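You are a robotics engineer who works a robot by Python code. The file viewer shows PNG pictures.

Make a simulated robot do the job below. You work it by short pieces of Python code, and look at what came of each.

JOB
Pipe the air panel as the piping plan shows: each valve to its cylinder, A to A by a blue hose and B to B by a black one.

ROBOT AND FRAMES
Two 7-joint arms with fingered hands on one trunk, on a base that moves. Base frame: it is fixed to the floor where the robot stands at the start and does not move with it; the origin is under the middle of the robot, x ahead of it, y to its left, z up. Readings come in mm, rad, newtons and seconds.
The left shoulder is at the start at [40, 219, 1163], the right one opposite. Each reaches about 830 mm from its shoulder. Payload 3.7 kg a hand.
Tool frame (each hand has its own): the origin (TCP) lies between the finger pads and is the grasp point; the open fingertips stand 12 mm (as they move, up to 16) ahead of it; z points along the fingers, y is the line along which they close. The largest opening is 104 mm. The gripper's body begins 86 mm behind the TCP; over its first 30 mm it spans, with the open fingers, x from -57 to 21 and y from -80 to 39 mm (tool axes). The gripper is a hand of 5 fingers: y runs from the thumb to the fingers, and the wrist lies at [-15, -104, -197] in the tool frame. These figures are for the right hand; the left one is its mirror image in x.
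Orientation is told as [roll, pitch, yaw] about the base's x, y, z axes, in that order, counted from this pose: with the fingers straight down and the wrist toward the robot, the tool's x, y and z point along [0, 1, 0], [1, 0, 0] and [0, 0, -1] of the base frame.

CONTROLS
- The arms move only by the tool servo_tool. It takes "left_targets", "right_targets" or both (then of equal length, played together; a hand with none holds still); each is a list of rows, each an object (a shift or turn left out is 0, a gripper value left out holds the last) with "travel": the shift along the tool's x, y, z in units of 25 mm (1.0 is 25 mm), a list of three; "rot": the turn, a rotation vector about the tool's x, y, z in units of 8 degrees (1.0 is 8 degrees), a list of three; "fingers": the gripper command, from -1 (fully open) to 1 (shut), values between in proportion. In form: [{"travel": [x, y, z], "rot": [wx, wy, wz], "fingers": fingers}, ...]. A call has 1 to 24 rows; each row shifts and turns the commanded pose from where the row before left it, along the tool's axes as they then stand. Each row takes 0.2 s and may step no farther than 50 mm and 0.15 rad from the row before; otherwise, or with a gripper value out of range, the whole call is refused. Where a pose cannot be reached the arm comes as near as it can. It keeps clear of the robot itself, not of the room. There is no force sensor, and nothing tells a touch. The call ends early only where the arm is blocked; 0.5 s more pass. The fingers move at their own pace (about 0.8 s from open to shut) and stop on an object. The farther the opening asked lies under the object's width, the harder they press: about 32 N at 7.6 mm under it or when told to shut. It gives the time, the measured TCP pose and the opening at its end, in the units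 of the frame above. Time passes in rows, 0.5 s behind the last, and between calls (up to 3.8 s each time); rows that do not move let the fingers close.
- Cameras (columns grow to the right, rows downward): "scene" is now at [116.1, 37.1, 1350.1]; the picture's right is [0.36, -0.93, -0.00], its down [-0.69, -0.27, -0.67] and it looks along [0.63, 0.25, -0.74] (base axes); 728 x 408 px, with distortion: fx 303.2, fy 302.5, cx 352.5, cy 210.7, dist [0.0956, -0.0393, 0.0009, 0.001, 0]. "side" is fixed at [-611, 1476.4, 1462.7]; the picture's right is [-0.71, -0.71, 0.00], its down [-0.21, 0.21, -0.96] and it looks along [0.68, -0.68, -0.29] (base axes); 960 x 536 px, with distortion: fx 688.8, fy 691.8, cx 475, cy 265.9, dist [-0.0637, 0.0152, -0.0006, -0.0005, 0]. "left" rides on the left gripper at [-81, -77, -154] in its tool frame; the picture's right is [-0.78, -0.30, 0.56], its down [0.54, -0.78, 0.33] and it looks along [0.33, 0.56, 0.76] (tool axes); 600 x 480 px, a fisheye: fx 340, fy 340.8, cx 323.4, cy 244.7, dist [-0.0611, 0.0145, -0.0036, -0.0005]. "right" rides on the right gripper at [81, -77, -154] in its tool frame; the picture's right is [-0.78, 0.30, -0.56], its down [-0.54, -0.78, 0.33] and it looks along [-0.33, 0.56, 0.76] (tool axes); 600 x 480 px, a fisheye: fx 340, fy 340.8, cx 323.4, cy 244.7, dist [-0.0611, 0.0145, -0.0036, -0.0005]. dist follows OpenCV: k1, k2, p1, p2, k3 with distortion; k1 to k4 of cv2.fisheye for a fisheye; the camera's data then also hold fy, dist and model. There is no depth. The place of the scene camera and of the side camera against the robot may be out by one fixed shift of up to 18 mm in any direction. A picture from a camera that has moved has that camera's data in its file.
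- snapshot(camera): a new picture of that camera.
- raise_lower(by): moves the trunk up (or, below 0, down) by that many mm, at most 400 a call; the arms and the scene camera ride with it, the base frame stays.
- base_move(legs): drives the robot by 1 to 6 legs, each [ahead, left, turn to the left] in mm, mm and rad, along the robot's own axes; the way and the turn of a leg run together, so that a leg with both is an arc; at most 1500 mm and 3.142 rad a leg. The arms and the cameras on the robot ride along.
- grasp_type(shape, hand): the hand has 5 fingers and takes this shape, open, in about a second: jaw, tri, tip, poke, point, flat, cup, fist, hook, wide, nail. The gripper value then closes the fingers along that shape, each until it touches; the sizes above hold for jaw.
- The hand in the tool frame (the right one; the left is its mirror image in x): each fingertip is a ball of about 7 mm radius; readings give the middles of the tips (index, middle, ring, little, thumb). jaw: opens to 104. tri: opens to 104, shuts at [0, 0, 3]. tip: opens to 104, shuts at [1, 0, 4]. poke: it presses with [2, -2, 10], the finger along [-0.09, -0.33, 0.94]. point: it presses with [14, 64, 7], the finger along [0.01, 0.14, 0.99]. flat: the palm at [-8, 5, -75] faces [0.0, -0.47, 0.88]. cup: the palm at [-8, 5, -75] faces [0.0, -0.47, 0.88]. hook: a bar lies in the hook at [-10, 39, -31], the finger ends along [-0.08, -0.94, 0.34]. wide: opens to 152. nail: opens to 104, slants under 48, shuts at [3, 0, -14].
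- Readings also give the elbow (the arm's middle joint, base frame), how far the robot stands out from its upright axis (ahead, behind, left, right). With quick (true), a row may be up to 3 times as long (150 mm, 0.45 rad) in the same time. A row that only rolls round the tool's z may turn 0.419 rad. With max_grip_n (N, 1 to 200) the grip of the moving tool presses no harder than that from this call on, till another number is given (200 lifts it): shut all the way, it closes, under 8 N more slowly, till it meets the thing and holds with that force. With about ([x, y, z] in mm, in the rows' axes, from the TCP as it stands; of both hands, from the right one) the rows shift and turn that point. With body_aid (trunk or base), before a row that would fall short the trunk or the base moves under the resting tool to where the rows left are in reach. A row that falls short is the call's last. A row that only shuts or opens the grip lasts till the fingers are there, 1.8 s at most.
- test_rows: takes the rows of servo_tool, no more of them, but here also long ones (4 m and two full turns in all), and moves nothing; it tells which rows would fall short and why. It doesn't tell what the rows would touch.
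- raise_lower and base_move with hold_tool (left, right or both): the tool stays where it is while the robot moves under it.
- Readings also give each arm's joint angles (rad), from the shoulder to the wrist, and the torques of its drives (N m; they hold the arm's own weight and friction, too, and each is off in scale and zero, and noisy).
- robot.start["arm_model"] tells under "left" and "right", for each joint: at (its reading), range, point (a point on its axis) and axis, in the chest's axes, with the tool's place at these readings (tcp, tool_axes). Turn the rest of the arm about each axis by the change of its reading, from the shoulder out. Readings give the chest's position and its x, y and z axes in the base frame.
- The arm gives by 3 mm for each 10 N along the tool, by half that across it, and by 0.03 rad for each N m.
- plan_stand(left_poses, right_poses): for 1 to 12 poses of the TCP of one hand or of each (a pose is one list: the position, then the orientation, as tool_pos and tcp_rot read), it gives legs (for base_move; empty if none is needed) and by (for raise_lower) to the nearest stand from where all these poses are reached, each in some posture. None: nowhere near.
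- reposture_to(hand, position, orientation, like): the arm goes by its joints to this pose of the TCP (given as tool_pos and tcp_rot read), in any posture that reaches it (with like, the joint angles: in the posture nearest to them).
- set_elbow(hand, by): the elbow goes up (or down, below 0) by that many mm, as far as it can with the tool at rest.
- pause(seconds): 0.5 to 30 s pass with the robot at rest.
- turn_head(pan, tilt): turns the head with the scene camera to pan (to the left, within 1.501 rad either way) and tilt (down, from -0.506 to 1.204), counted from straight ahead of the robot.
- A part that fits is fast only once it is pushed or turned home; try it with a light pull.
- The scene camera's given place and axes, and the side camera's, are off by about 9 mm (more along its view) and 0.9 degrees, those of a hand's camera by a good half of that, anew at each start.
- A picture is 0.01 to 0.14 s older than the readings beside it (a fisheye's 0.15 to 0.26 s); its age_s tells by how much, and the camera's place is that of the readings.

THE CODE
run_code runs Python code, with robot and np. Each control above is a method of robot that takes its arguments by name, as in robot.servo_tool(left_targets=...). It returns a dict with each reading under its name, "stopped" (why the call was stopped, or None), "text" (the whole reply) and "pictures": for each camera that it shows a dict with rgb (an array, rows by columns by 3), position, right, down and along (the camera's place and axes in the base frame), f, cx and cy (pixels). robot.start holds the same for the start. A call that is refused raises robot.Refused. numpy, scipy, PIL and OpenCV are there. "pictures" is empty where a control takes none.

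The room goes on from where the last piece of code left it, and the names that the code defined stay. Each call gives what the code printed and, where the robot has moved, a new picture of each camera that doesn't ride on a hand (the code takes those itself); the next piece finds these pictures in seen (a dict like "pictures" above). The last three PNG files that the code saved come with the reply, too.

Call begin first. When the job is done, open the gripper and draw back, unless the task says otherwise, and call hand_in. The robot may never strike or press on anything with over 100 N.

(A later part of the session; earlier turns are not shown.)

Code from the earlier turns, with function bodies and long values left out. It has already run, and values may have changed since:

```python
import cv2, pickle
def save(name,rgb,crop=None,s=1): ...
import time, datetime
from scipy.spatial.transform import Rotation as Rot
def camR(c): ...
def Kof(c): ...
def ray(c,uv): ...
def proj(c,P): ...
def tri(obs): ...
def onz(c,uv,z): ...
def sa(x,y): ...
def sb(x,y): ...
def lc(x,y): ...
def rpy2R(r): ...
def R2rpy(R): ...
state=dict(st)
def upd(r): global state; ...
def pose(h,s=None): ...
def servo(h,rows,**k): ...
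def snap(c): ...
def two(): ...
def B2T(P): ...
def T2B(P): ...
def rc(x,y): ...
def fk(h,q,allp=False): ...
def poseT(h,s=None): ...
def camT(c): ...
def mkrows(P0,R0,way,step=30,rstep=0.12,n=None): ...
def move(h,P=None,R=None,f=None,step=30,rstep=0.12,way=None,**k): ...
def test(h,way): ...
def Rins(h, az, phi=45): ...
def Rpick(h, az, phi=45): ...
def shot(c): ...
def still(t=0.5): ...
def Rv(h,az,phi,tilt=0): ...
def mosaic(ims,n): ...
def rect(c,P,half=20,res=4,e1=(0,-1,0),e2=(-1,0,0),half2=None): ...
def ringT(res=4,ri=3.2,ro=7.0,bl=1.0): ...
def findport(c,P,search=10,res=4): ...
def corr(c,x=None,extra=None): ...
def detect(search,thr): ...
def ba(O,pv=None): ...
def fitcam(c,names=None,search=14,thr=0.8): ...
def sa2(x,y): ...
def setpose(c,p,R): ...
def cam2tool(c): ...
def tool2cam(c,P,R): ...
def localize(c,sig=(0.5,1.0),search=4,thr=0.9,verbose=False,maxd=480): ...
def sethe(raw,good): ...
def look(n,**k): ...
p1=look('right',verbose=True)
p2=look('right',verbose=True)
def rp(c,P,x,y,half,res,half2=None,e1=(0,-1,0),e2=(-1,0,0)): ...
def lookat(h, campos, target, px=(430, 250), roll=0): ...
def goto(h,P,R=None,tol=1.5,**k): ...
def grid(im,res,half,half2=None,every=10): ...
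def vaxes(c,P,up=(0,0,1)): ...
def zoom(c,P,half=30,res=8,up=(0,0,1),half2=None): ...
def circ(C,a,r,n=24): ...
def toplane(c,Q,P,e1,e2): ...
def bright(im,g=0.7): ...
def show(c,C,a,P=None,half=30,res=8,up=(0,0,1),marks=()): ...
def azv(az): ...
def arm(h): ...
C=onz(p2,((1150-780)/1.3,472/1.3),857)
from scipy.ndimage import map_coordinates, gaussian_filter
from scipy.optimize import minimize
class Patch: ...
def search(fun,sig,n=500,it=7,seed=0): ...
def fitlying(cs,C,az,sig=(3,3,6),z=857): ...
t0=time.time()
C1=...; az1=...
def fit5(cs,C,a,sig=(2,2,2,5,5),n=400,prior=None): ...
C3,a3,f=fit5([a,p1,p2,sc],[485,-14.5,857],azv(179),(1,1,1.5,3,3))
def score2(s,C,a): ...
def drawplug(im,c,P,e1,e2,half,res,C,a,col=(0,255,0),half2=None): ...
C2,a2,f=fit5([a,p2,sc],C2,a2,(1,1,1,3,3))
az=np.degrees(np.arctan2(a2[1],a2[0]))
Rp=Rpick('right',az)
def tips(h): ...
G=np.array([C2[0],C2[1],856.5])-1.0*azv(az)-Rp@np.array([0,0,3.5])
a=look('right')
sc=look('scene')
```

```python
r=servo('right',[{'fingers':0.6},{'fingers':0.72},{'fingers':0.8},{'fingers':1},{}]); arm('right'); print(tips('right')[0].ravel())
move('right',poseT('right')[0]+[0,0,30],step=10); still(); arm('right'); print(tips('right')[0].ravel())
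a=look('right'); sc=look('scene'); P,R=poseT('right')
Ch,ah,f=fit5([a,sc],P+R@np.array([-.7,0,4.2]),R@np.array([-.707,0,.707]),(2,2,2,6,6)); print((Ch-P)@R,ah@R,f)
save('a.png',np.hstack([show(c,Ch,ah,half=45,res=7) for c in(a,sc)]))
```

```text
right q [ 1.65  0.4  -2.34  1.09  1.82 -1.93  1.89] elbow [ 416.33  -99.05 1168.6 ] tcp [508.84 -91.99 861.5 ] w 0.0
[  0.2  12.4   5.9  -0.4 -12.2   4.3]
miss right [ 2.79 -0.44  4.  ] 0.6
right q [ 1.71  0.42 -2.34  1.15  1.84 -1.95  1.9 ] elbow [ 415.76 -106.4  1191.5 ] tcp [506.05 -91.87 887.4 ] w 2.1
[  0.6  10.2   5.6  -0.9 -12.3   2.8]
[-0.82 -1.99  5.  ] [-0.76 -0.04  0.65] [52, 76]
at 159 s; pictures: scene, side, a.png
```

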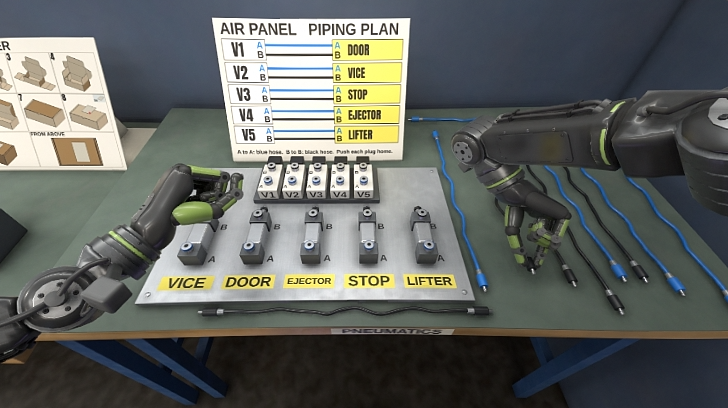

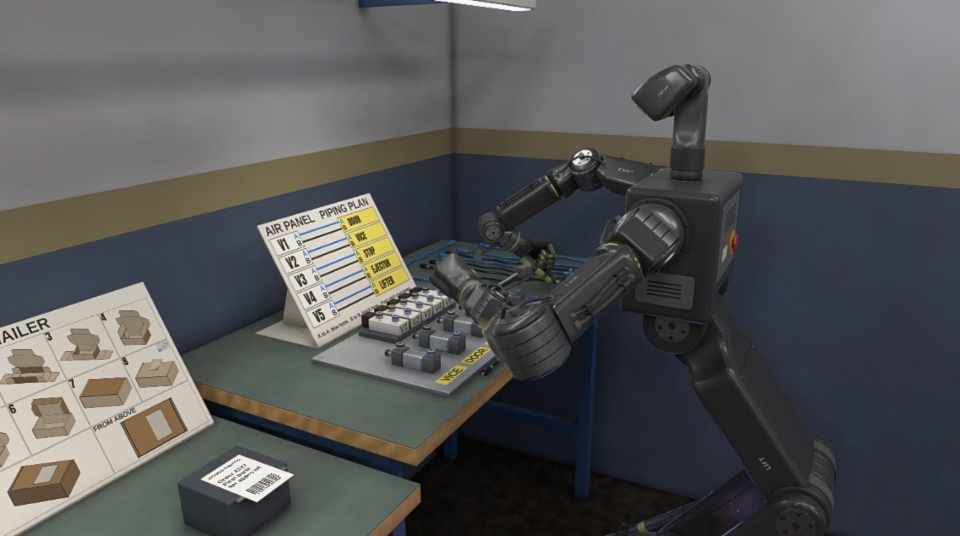

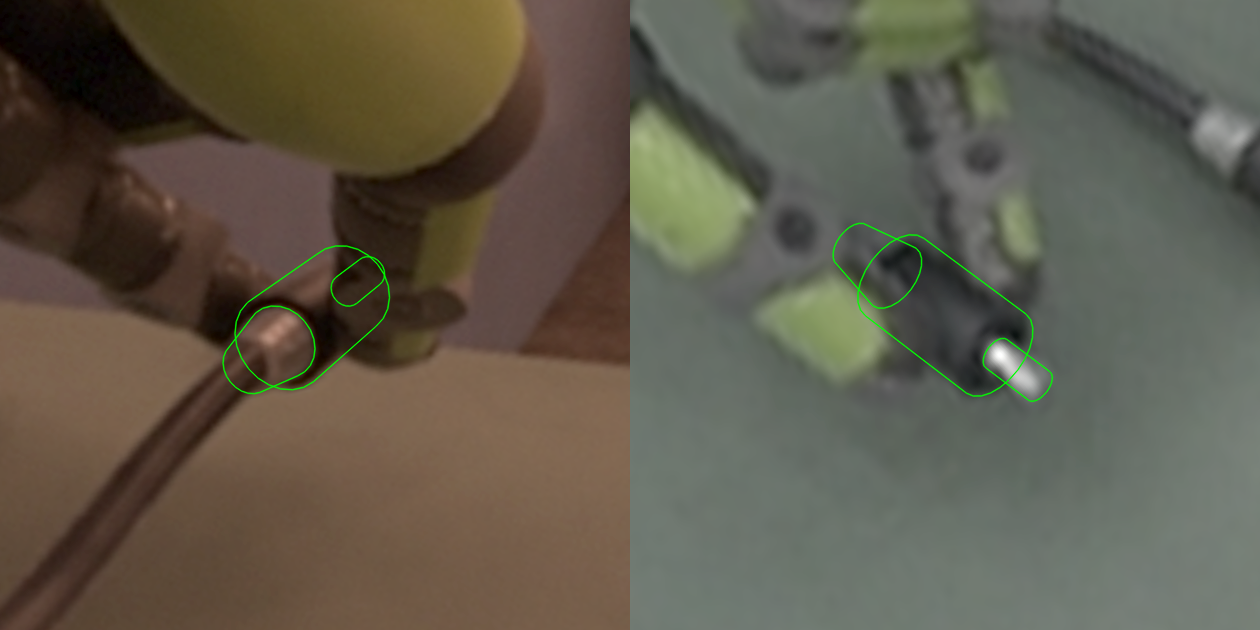

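```python
way=[(np.array([520,-92,960.]),Rins('right',-4,-25)),(np.array([570,-92,1080.]),Rins('right',10,15)),(np.array([620,-80,1150.]),Rins('right',30,45))]
print(test('right',way)[:200])
r=move('right',way=way,step=20,rstep=0.1); still(1); arm('right'); print(tips('right')[0].ravel())
a=look('right'); save('a.png',a['rgb'],None,1.5)
```

```text
every row is in reach
right fingertips at the last pose, as now bent (base frame): [[625.0, 102.0, 1149.0], [581.0, 74.0, 1187.0], [567.0, 62.0, 1180.0], [560.0, 54.0, 1175.0], [608.0, 116.0, 1149.0]]
right q [ 2.36  1.14 -2.09  2.09  1.02 -1.26  2.32] elbow [ 229.78 -270.08 1261.  ] tcp [ 618.79  -78.13 1150.2 ] w 1.1
[  0.6  10.2   5.6   0.3 -11.4   3.2]
at 165 s; pictures: scene, side, a.png
```

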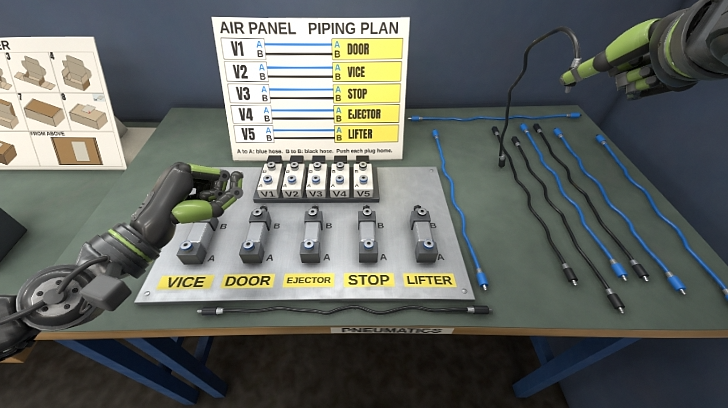

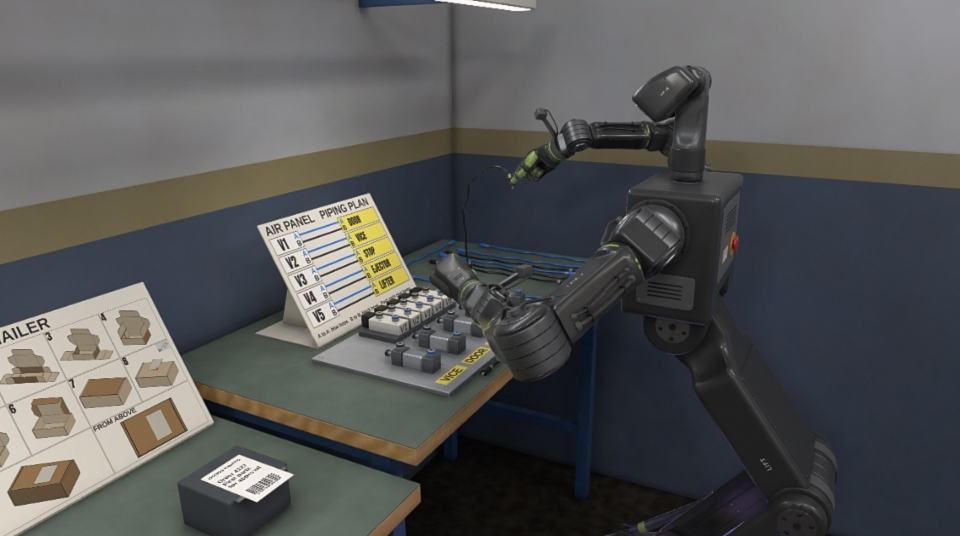

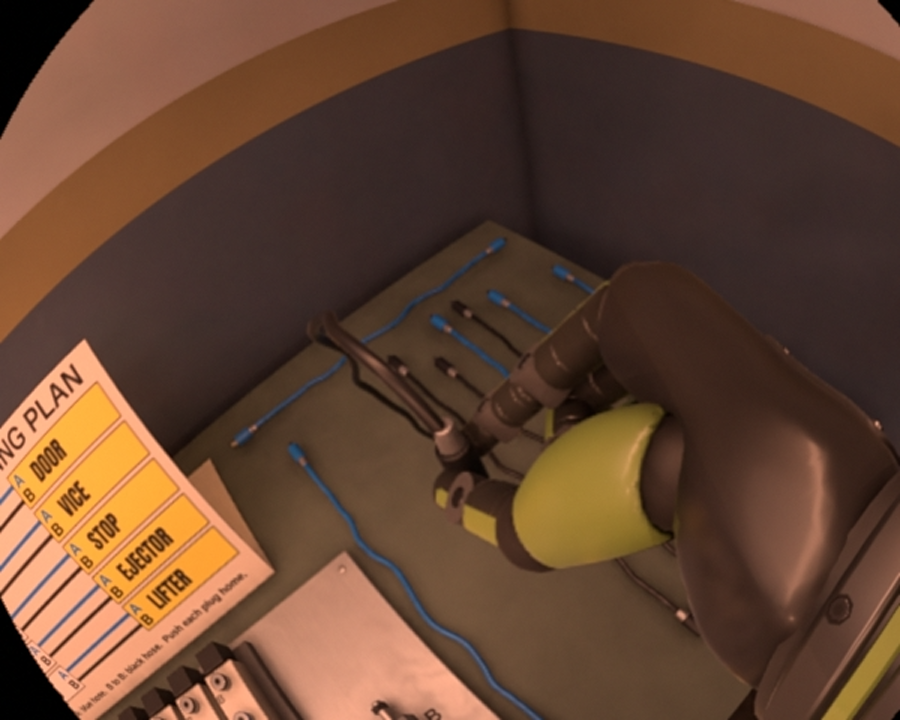

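```python
r=upd(robot.grasp_type(shape='tip',hand='left'))
goto('left',[500,520,1010],Rins('left',-45,40),f=0.2); arm('left')
way=[(np.array([600,-70,1300.]),Rins('right',45,45)),(np.array([540,130,1310.]),Rins('right',70,45))]
print(test('right',way)[:100])
r=move('right',way=way,step=15,rstep=0.06); still(3); arm('right')
a=look('right',verbose=True); b=look('left',verbose=True); save('a.png',np.hstack([a['rgb'],b['rgb']]),None,1.3)
```

```text
miss left [-20.56  70.87  -4.7 ]
left q [ 0.76  1.52 -1.12  2.51 -0.13 -0.78  2.39] elbow [ 158.01  765.14 1142.6 ] tcp [ 520.56  449.13 1014.7 ] w 42.1
every row is in reach
right fingertips at the last pose, as now bent (base frame): [[489.0, 285.0, 1
miss right [-2.77  1.89 -2.8 ] 0.3
right q [ 2.54  0.85 -1.79  1.89  1.74 -1.1   1.76] elbow [ 249.51 -214.42 1348.3 ] tcp [ 542.07  128.22 1313.3 ] w 1.1
left 12 ports, corr [-0.26  0.23 -0.05  0.05 -1.41 -0.34] rms px 0.06
at 181 s; pictures: scene, side, a.png
```

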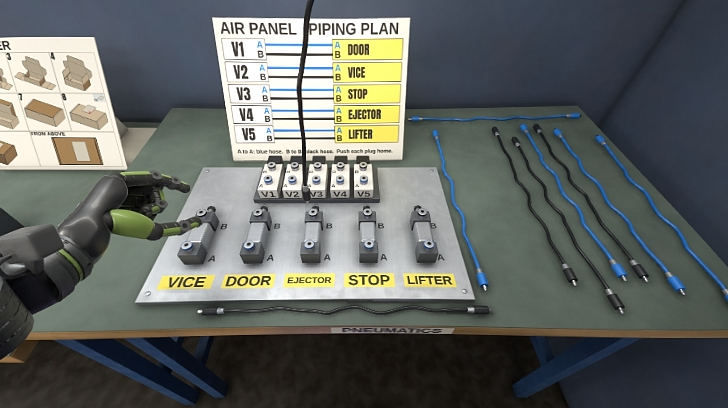

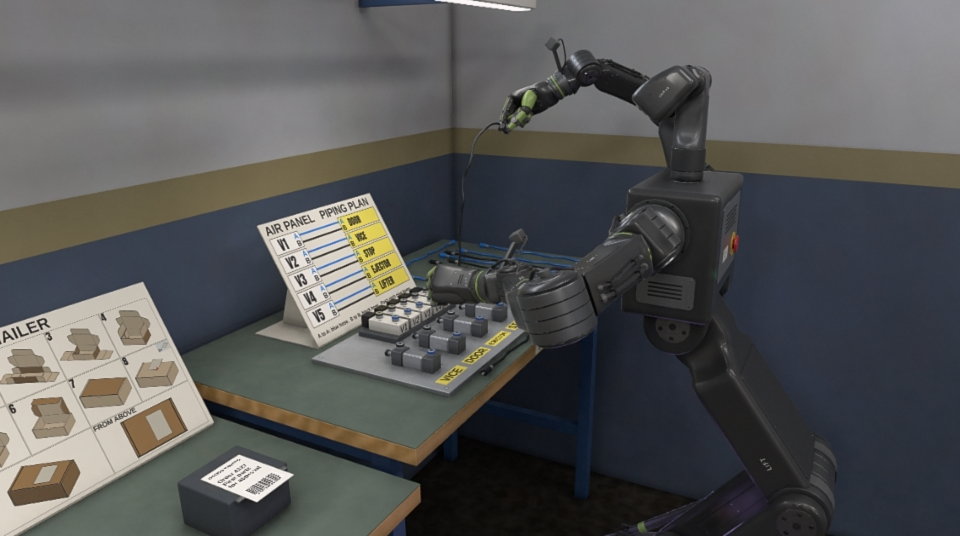

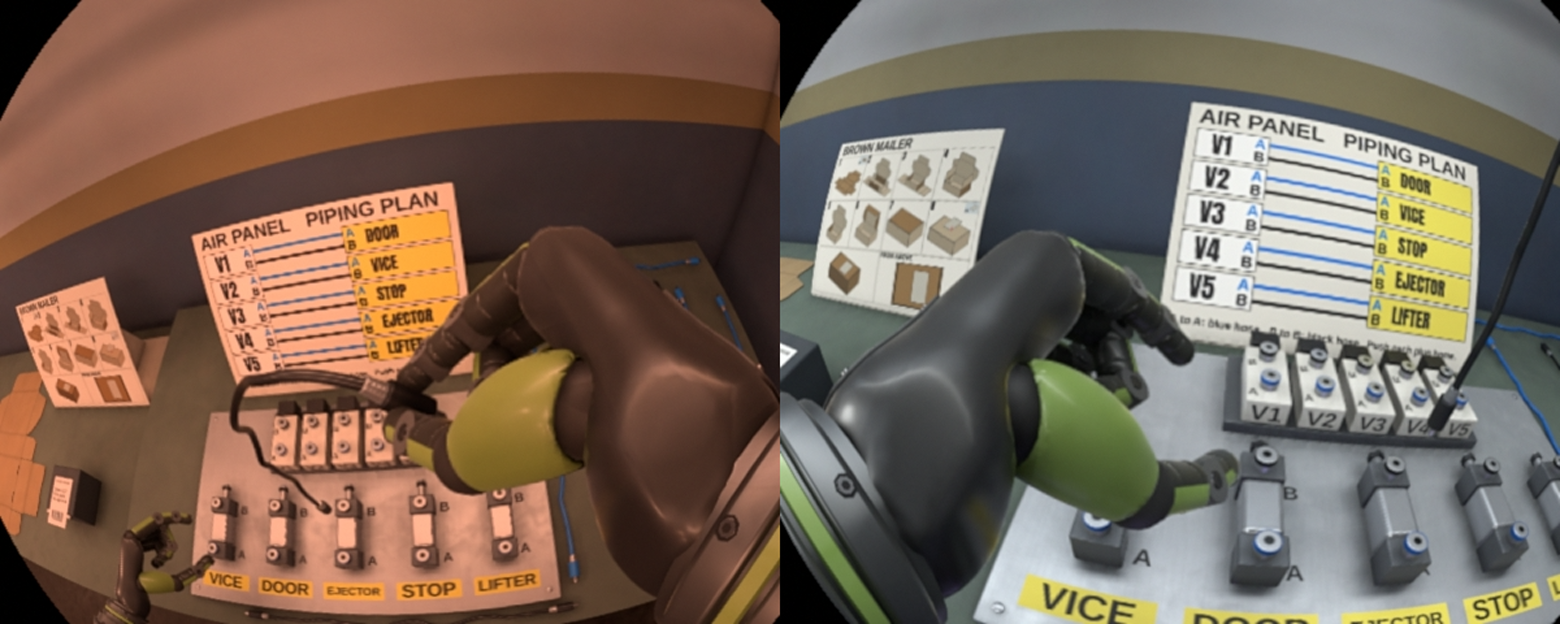

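```python
def phiv(h,phi): p=np.radians(phi); return np.array([-np.sin(p)*(1 if h=='right' else -1),0,np.cos(p)])
def inh(h,C,a,P=None,R=None):
    if P is None: P,R=poseT(h)
    c=(C-P)@R; t=a@R; return c,round(float(np.degrees(np.arctan2(-t[0]*(1 if h=='right' else -1),t[2]))),1),round(float(np.degrees(np.arcsin(t[1]))),1)
ims=[]
r=upd(robot.turn_head(pan=-0.1,tilt=0.35))
for i in range(2):
    still(0.5 if i==0 else 6); a=look('right'); sc=look('scene'); P,R=cam2tool(a)
    Ch,ah,f=fit5([a,sc],P+R@np.array([-1,-1.5,5]),R@phiv('right',100),(2,1.5,2,15,15)); print(state['time'],inh('right',Ch,ah,P,R),f,state['right_fingertips'][0],state['right_fingertips'][4],state['right_grip_width'])
    ims+=[show(c,Ch,ah,half=40,res=6) for c in(a,sc)]
save('a.png',mosaic(ims,2))
```

```text
186.4 (array([-1.15, -0.08,  6.41]), 110.8, 0.6) [91, 103] [0.3, 10.8, 4.0] [0.6, -11.1, 2.3] 1.2
196.5 (array([-1.8 ,  0.4 ,  6.18]), 129.2, 5.4) [88, 89] [0.3, 10.8, 4.0] [0.6, -11.1, 2.3] 1.2
at 197 s; pictures: scene, side, a.png
```

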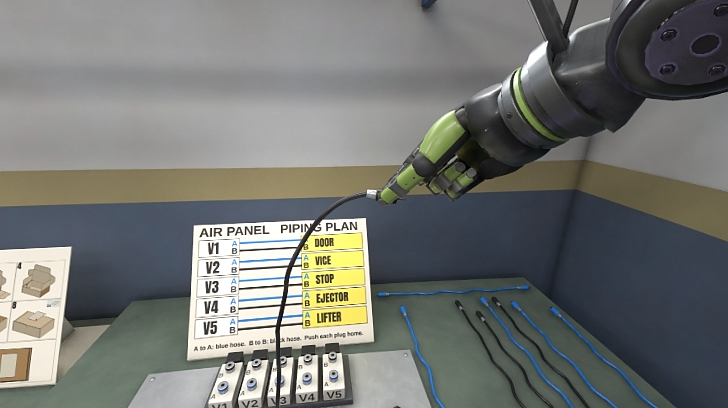

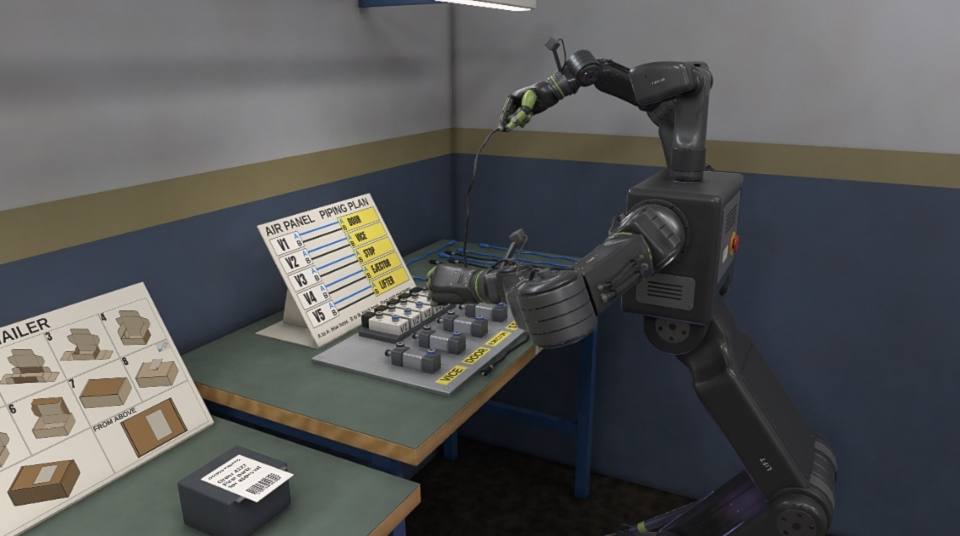

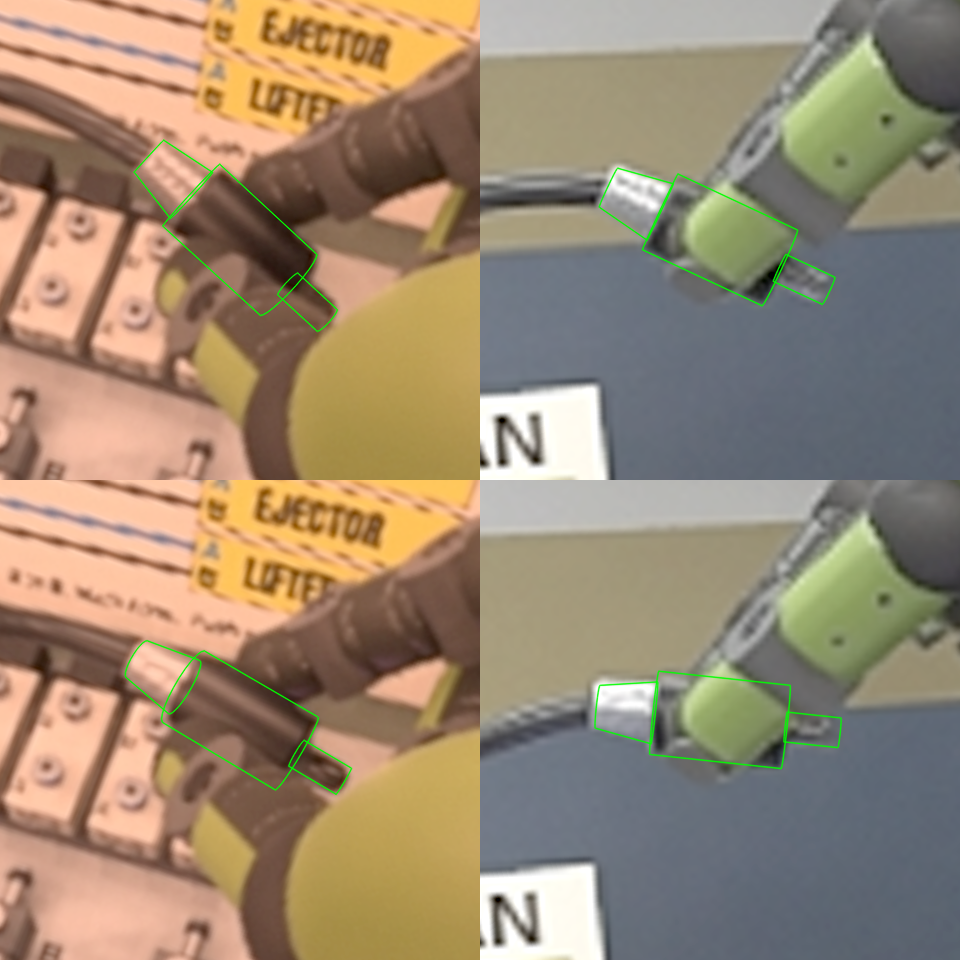

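```python
P,R=poseT('right'); move('right',P+[0,0,70],step=10)
r=upd(robot.turn_head(pan=0,tilt=0.7))
goto('left',[540,450,1010],Rins('left',-75,40),f=0.2); arm('left'); still(1)
b=look('left',verbose=True); sc=look('scene',verbose=True); save('a.png',b['rgb'],None,1.5)
```

```text
left q [ 1.02  1.41 -1.03  2.26  1.06 -0.8   1.52] elbow [ 194.88  762.96 1139.4 ] tcp [ 540.74  449.13 1010.4 ] w 42.1
left 16 ports, corr [ 0.12  0.08  0.06  0.76 -0.29  0.13] rms px 0.04
scene 19 ports, corr [ 0.04 -0.02 -0.76 -0.04  0.48  0.25] rms px 0.03
at 206 s; pictures: scene, side, a.png
```

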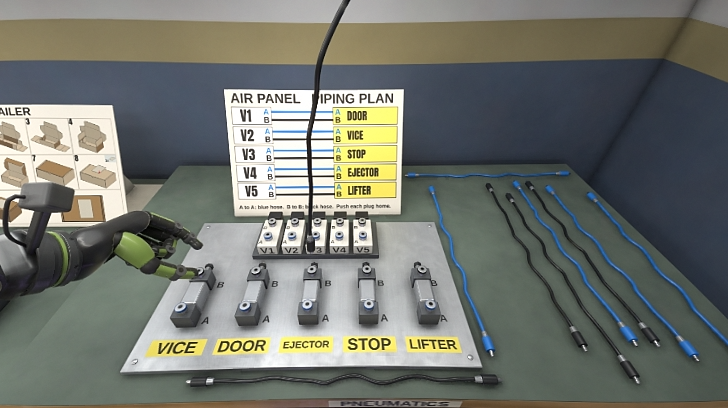

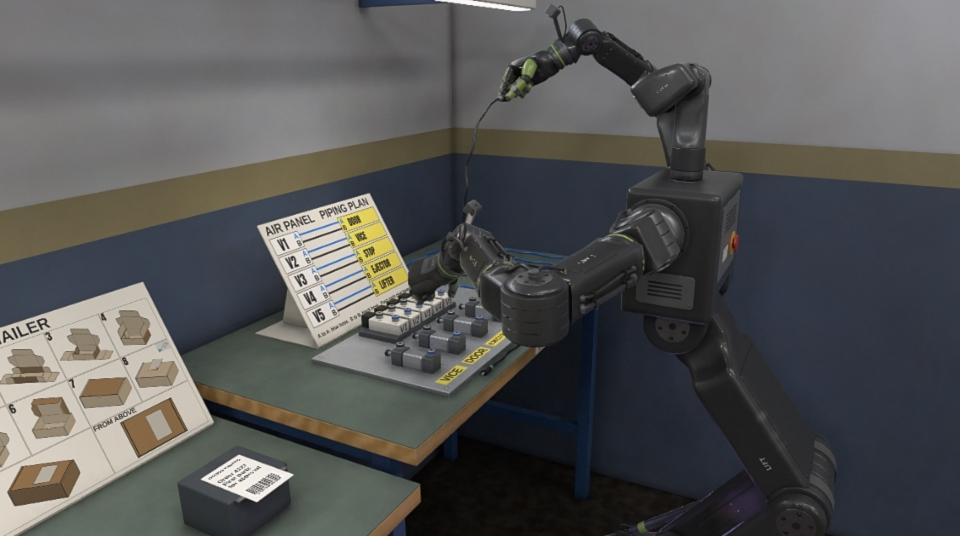

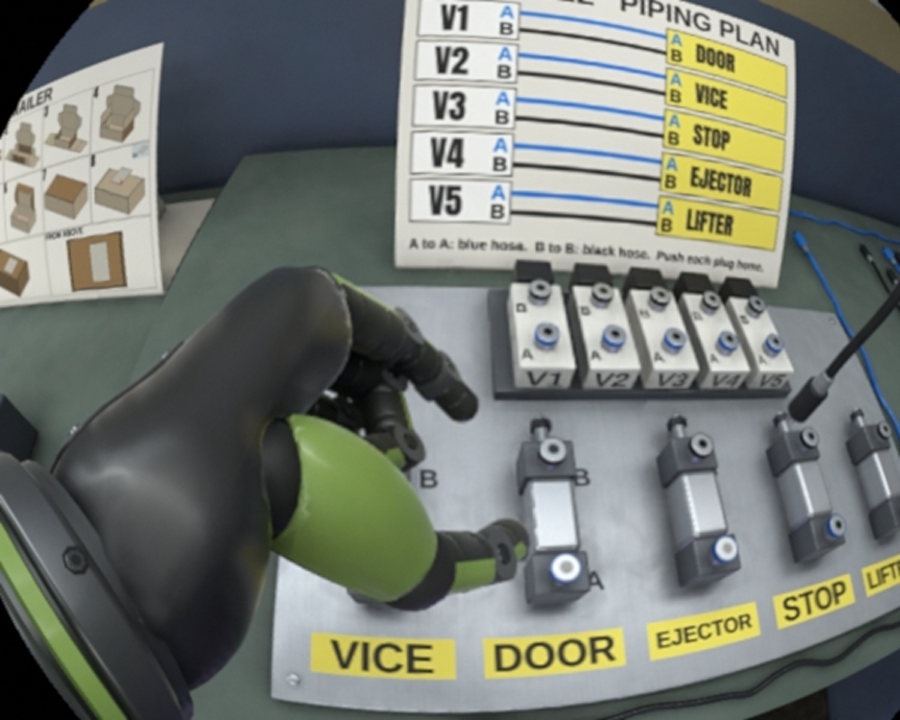

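```python
def scoreN(s,C,a):
    # C,a: (N,3)
    w=C-s.c['position']; w=w/np.linalg.norm(w,axis=1)[:,None]; n=np.cross(a,w); sn=np.linalg.norm(n,axis=1)[:,None]; n=n/sn; m=np.cross(n,a)
    cs=(a*w).sum(1)[:,None]; be=(cs>0)*1.0; fr=1-be; ct=np.abs(cs)/sn; one=np.ones_like(sn)
    S=[];N_=[];M=[];TA=[];TN=[];TM_=[];W=[]
    def add(s_,n_,m_,ta,tn,tm,ww):
        k=len(s_)
        for L_,v in((S,s_),(N_,n_),(M,m_),(TA,ta),(TN,tn),(TM_,tm)): L_.append(np.broadcast_to(v,(k,)))
        W.append(np.broadcast_to(ww,(len(C),k)))
    def arc(s0,rr,sg,k,ww):
        t=np.linspace(-1.15,1.15,k); add(np.full(k,s0),rr*np.sin(t),sg*rr*np.cos(t),0,np.cos(t),-sg*np.sin(t),ww)
    for sg in(1,-1):
        add(np.linspace(-10,10,14),7*sg,0,1,0,0,np.maximum(.3,sn))
        t=np.linspace(-20,-11.5,7); add(t,sg*(5.2+(t+11)*(1.6/9.5)),0,1,.17*sg,0,sn*(be+fr*np.clip((-t-11-5.7*ct),0,1)))
        t=np.linspace(11.5,19,7); add(t,2.5*sg,0,1,0,0,1.3*sn*(fr+be*np.clip(t-11-6.5*ct,0,1)))
    arc(11,7,-1,9,be); arc(-11,5.2,-1,7,be); arc(-20.5,3.6,-1,5,one); arc(-11,7,1,7,.3*be)
    arc(19.5,2.2,-1,3,be*np.clip((10-7*ct)/3,0,1)); arc(-11,7,-1,9,fr); arc(11,7,1,9,fr); arc(19.5,2.2,1,3,fr)
    S,N_,M,TA,TN,TM_=[np.concatenate(v)[None,:,None] for v in(S,N_,M,TA,TN,TM_)]; W=np.hstack(W)
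    Q=C[:,None]+S*a[:,None]+N_*n[:,None]+M*m[:,None]; Tn=TA*a[:,None]+TN*n[:,None]+TM_*m[:,None]
    q=s.px(Q.reshape(-1,3)).reshape(len(C),-1,2).astype(np.float32); d=np.stack([Tn@s.e1,Tn@s.e2],-1); d/=np.linalg.norm(d,axis=2)[...,None]+1e-9
    gx=cv2.remap(s.gx,q[...,0],q[...,1],cv2.INTER_LINEAR); gy=cv2.remap(s.gy,q[...,0],q[...,1],cv2.INTER_LINEAR)
    gn=np.linalg.norm(gx*d[...,1:2]-gy*d[...,0:1],axis=2); gt=np.linalg.norm(gx*d[...,0:1]+gy*d[...,1:2],axis=2)
    return (W*np.log1p(np.maximum(gn-gt,0)/8)).sum(1)
def searchN(fun,sig,n=1500,it=10,m=220,seed=0):
    rg=np.random.default_rng(seed); sig=np.array(sig,float); X=np.vstack([0*sig,rg.normal(size=(n,len(sig)))*sig]); F=fun(X); s_=sig*.35
    for i in range(it):
        o=np.argsort(-F)[:max(4,30-4*i)]; X=X[o];F=F[o]
        Y=X[rg.integers(0,len(X),m)]+rg.normal(size=(m,len(sig)))*s_; X=np.vstack([X,Y]); F=np.r_[F,fun(Y)]; s_=s_*.7
    return X[F.argmax()],F.max()
def fit5(cs,C,a,sig=(2,2,2,5,5),n=1200,prior=None,axes=None,half=42):
    C=np.array(C,float); a=np.array(a,float); a/=np.linalg.norm(a); ps=[Patch(c,C,half) for c in cs]
    A=np.eye(3) if axes is None else axes
    e=np.cross(a,([0.9,0.1,0.05] if abs(a[2])>.7 else [0,0,1]) if axes is None else axes[:,1]); e/=np.linalg.norm(e); f_=np.cross(a,e)
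    def un(X):
        b=a+np.radians(X[:,3:4])*e+np.radians(X[:,4:5])*f_; return C+X[:,:3]@A.T,b/np.linalg.norm(b,axis=1)[:,None]
    def fun(X):
        Cc,aa=un(X); return sum(scoreN(p,Cc,aa) for p in ps)-(prior(X) if prior else 0)
    x,f=searchN(fun,sig,n); C1,a1=un(x[None]); return C1[0],a1[0],[round(float(scoreN(p,C1,a1)[0])) for p in ps]
C,e=tri([(b,(810/1.5,398/1.5)),(sc,(310,241))]); print(C,e)
t0=time.time(); C,ax,f=fit5([b,sc],C,[0,0,-1],(2,2,2,8,8)); print(C,ax,f,time.time()-t0)
ims=[show(c,C,ax) for c in(b,sc)]
def Rgrasp(h,a,az,phi):
    # hand pose for a plug whose tip points along a (about down)
    v=np.cross([0,0,-1.],a); ang=np.arcsin(np.linalg.norm(v))
    return Rot.from_rotvec(v/(np.linalg.norm(v)+1e-9)*ang).as_matrix()@Rins(h,az,phi)
Rg=Rgrasp('left',ax,-75,40)
goto('left',C-55*azv(-75),Rg); arm('left'); still()
b=look('left'); sc=look('scene'); C2,ax2,f=fit5([b,sc],C,ax,(5,8,5,4,4),3000,half=55); print(C2,ax2,f)
save('a.png',mosaic(ims+[show(c,C2,ax2) for c in(b,sc)],2))
```

```text
[ 572.96  277.89 1006.36] [2.5, 1.2]
[ 572.31  278.17 1003.13] [-0.07  0.06 -1.  ] [110, 104] 0.6895339488983154
left q [ 1.17  0.93 -1.11  2.23  0.87 -1.25  1.76] elbow [ 320.51  691.61 1090.9 ] tcp [ 558.46  331.61 1003.  ] w 42.1
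[ 571.53  278.18 1004.6 ] [-0.09  0.07 -0.99] [83, 92]
at 209 s; pictures: scene, side, a.png
```

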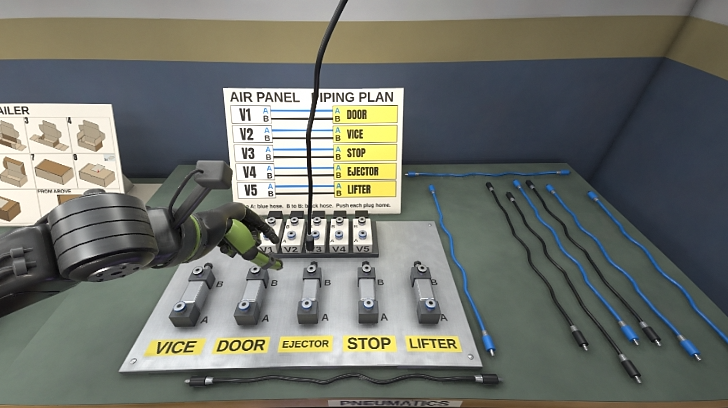

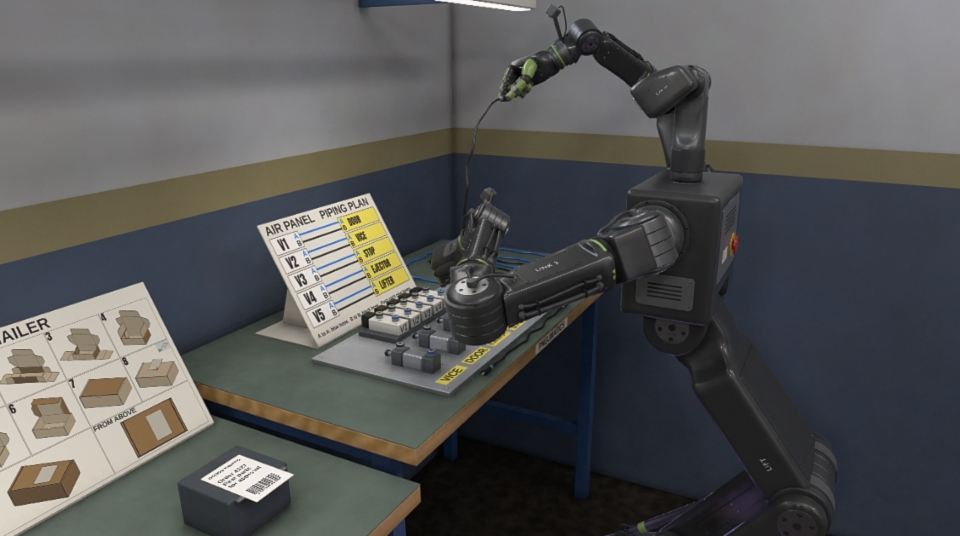

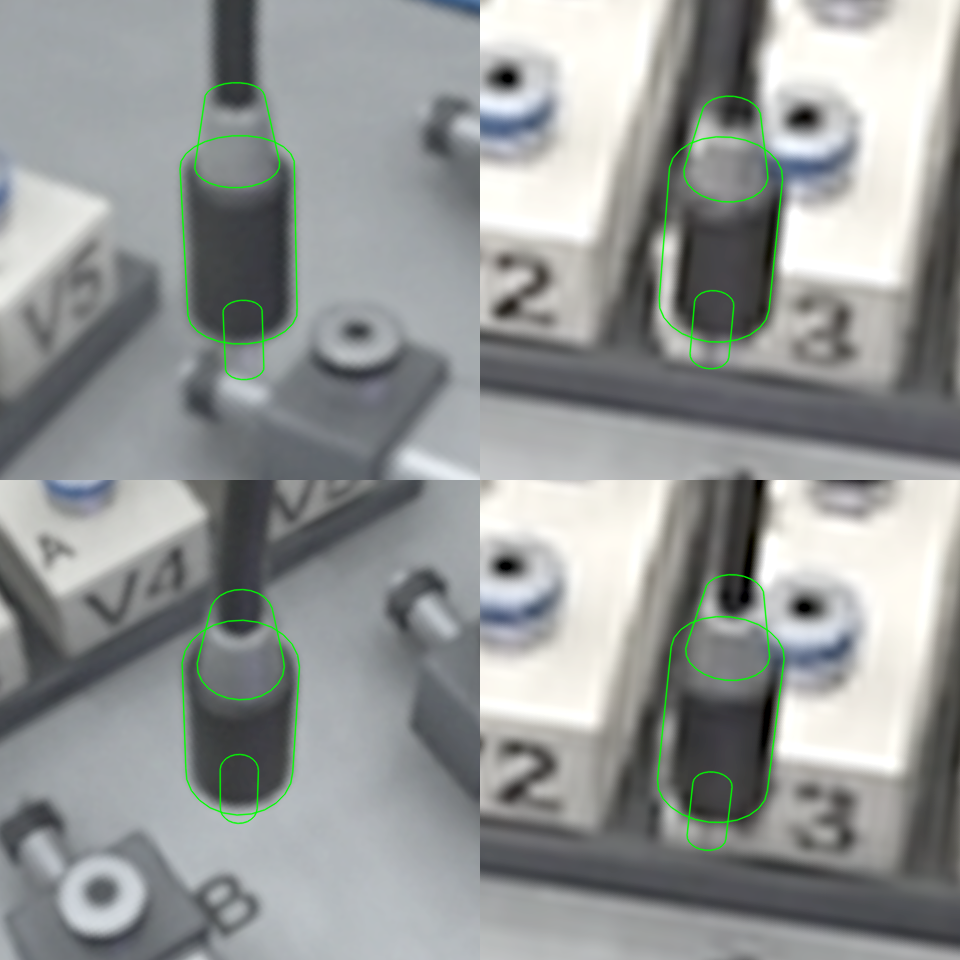

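```python
Rg=Rgrasp('left',ax2,-75,40); G=C2-1.0*ax2-Rg@np.array([0,0,2.8])
move('left',G,Rg,step=15); 
r=servo('left',[{'fingers':0.5},{'fingers':0.65},{'fingers':0.75},{'fingers':1},{}]); arm('left'); print(tips('left')[0].ravel(), poseT('left')[0]-G)
# bring the upper hand down so that the hose forms an arch
way=[(np.array([560,90,1250.]),Rins('right',80,45)),(np.array([590,110,1120.]),Rins('right',90,45)),(np.array([600,130,1060.]),Rins('right',95,45))]
r=move('right',way=way,step=20,rstep=0.08); arm('right')
a=look('right',verbose=True); b=look('left',verbose=True); save('a.png',np.hstack([a['rgb'],b['rgb']]),None,1.3)
```

```text
left q [ 1.23  0.73 -1.16  2.14  0.81 -1.35  1.82] elbow [ 363.97  644.97 1088.9 ] tcp [ 571.51  280.25 1008.1 ] w 0.1
[-2.3  5.8  3.5  4.9  0.7 -0.3] [0.17 0.56 0.21]
right q [ 1.94  0.96 -1.94  1.9   1.68 -0.47  1.11] elbow [ 305.76 -238.73 1222.4 ] tcp [ 601.22  129.79 1060.9 ] w 1.2
right 13 ports, corr [ 0.06 -1.   -0.07 -1.59  0.46  0.  ] rms px 0.09
left 13 ports, corr [-0.2   0.12 -0.31  0.17 -0.58  0.58] rms px 0.06
at 218 s; pictures: scene, side, a.png
```

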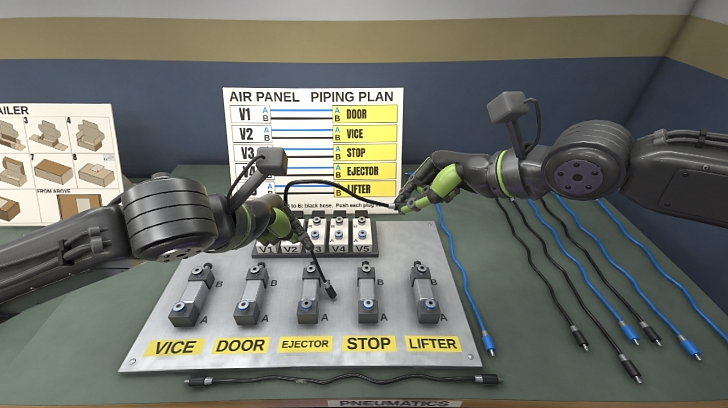

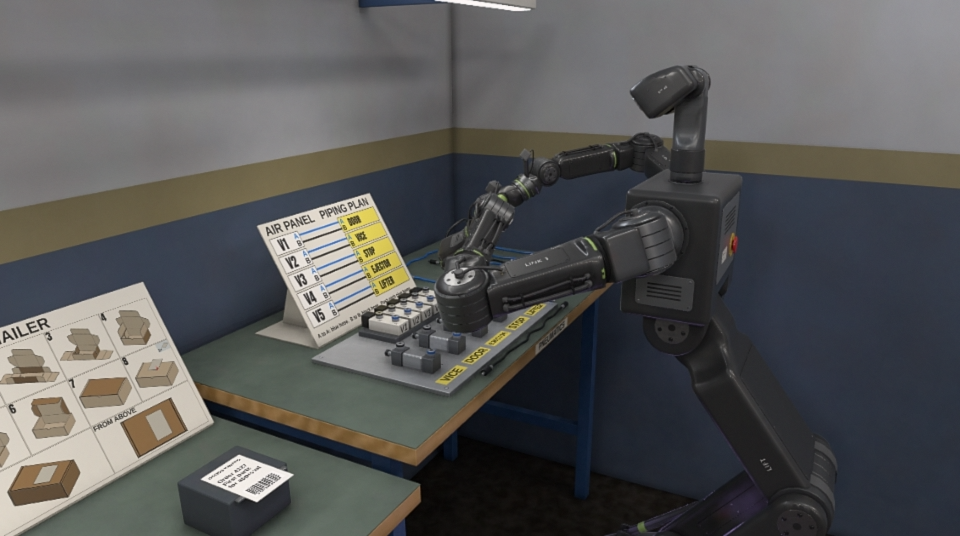

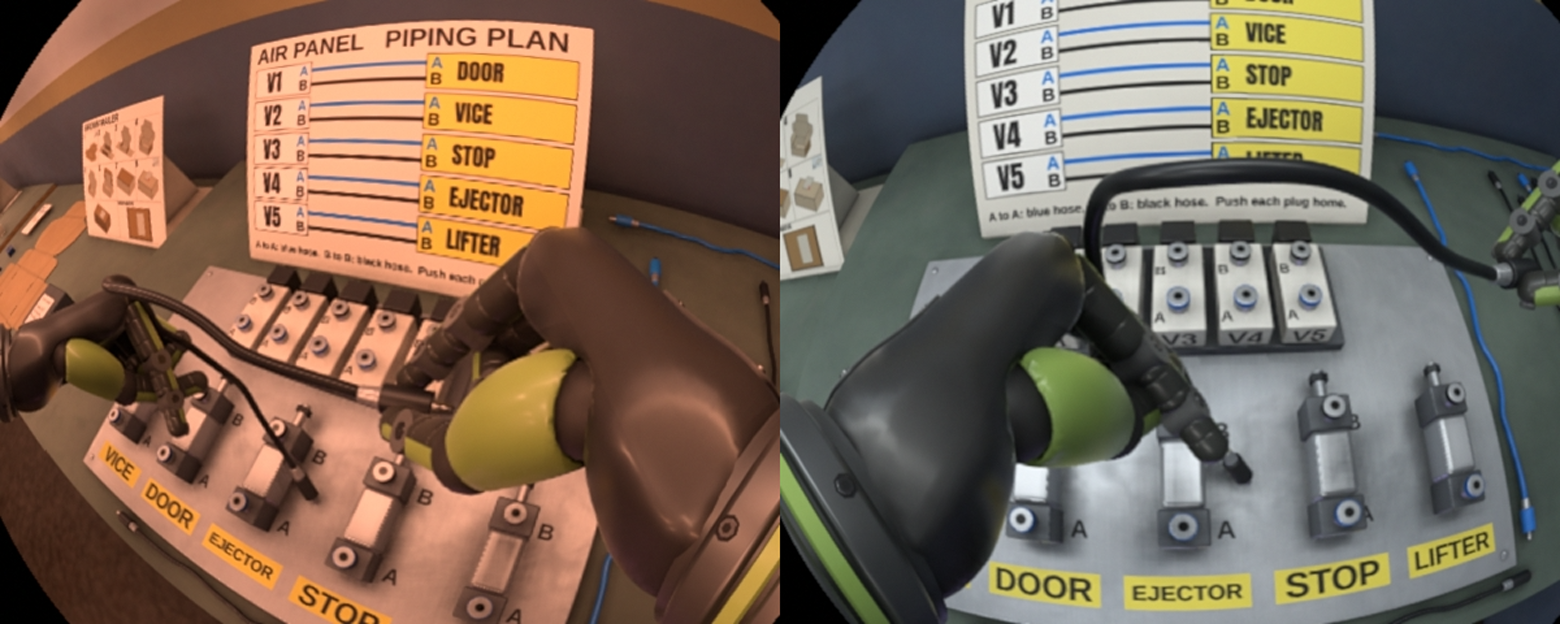

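```python
r=servo('left',[{'fingers':0.2},{}])
way=[(np.array([590,120,1150.]),Rins('right',90,45)),(np.array([560,140,1280.]),Rins('right',80,45)),(np.array([545,135,1390.]),Rins('right',70,45))]
P,R=poseT('left'); move('left',P-70*azv(-75))
r=move('right',way=way,step=20,rstep=0.08); arm('right'); still(3)
a=look('right',verbose=True); b=look('left',verbose=True); sc=look('scene'); save('a.png',np.hstack([a['rgb'],b['rgb']]),None,1.3)
print(state['left_fingertips'],state['right_fingertips'])
```

```text
miss right [ 4.16 -3.21  0.7 ] 0.3
right q [ 2.6   0.72 -1.72  1.64  1.86 -1.22  1.64] elbow [ 249.96 -184.23 1377.5 ] tcp [ 540.84  138.21 1389.3 ] w 1.2
left 15 ports, corr [-0.71  0.27  0.4   0.01  0.07  0.39] rms px 0.04
[[0.1, 28.0, 2.9], [9.1, -3.4, -48.1], [25.1, -7.4, -54.3], [36.9, -8.1, -62.7], [-0.3, -29.0, 2.4]] [[3.1, 10.6, 6.0], [-8.5, -2.3, -60.0], [-25.2, -4.3, -66.2], [-37.2, -5.2, -69.2], [0.8, -11.3, 2.6]]
at 232 s; pictures: scene, side, a.png
```

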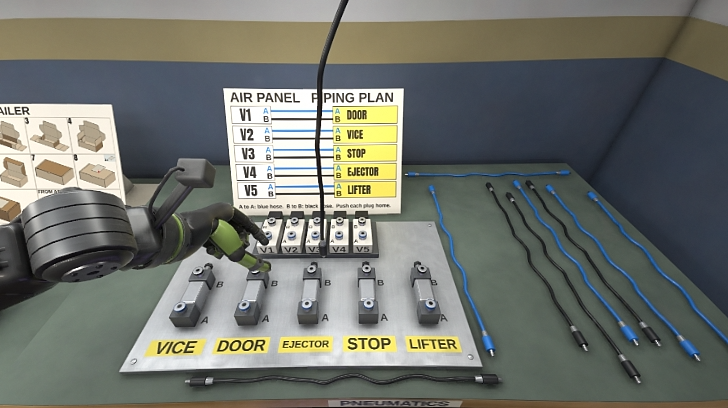

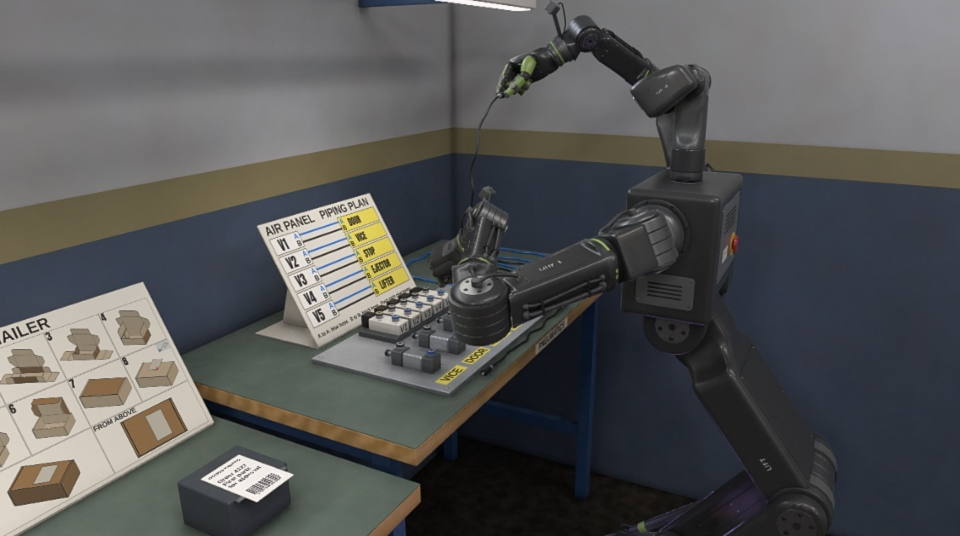

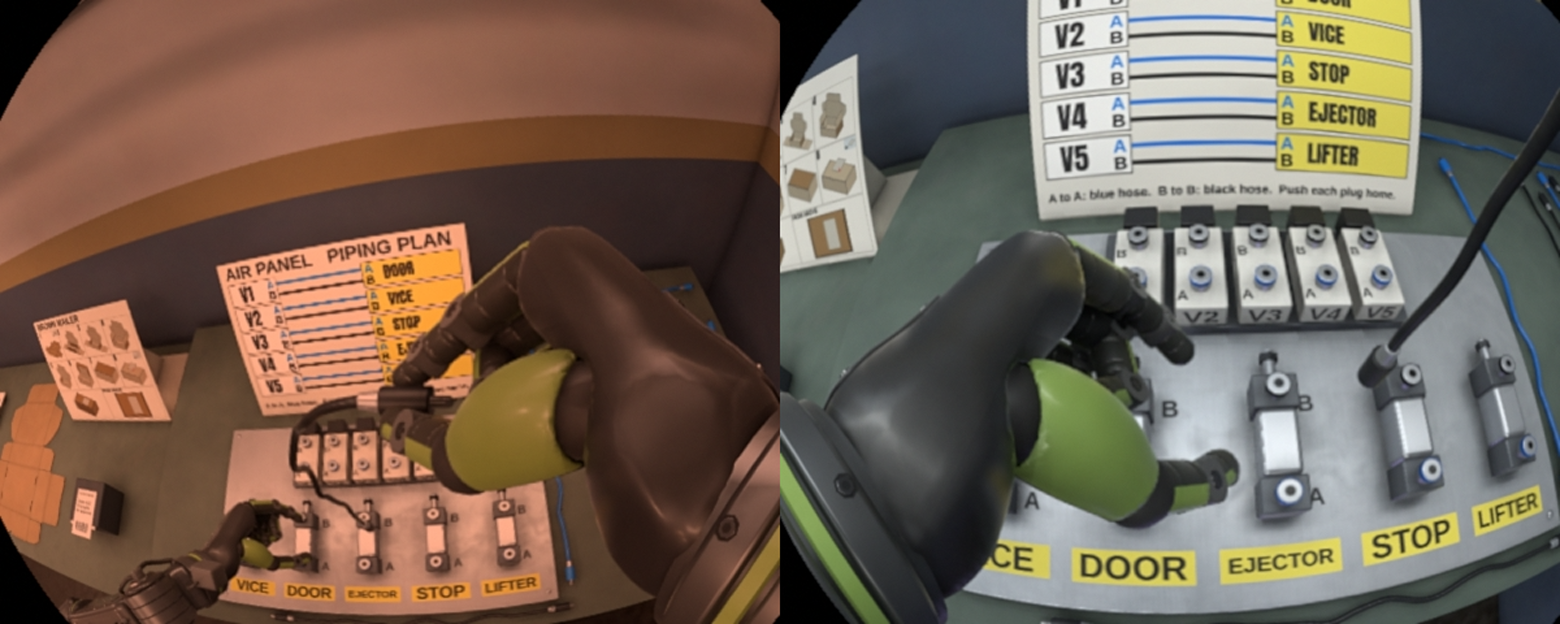

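```python
C,e=tri([(b,((1378-780)/1.3,366/1.3)),(sc,(324,249))]); C,ax,f=fit5([b,sc],C,[0,0,-1],(2,2,2,8,8)); print(C,ax,f,e)
still(); b=look('left'); sc=look('scene'); C2,ax2,f=fit5([b,sc],C,ax,(3,4,3,4,4),2000,half=50); print(C2,ax2,f)
Rg=Rgrasp('left',ax2,-75,45); G=C2-1.0*ax2-Rg@np.array([0,0,2.8])
goto('left',G-25*azv(-75),Rg); move('left',G,Rg,step=15)
ims=[]
for ff in(0.5,0.65,0.72):
    servo('left',[{'fingers':ff},{}]); b=look('left'); sc=look('scene'); P,R=cam2tool(b)
    C3,ax3,f=fit5([b,sc],C2,ax2,(3,3,2,5,5),1500); print(ff,C3,inh('left',C3,ax3,P,R),f,tips('left')[0].ravel())
    ims.append(np.vstack([show(c,C3,ax3,P=C2,half=35,res=7) for c in(b,sc)]))
save('a.png',np.hstack(ims))
```

```text
[570.81 256.56 993.98] [-0.01  0.02 -1.  ] [70, 78] [0.9, 0.3]
[575.71 249.7  989.08] [-0.04  0.02 -1.  ] [74, 92]
0.5 [574.8  244.62 991.58] (array([-3.86, -2.43,  3.34]), 46.5, -10.0) [60, 58] [  0.1  19.    3.9   0.3 -20.    2.5]
0.65 [573.29 242.57 983.86] (array([ 0.34, -4.24, 10.13]), 44.9, -9.0) [58, 54] [  0.   16.3   3.4  -0.1 -17.6   3.2]
0.72 [579.75 249.86 990.02] (array([-0.1 ,  3.78,  1.86]), 41.8, -12.1) [45, 54] [  1.2  13.8   4.5  -0.5 -15.9   3.8]
at 245 s; pictures: scene, side, a.png
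```

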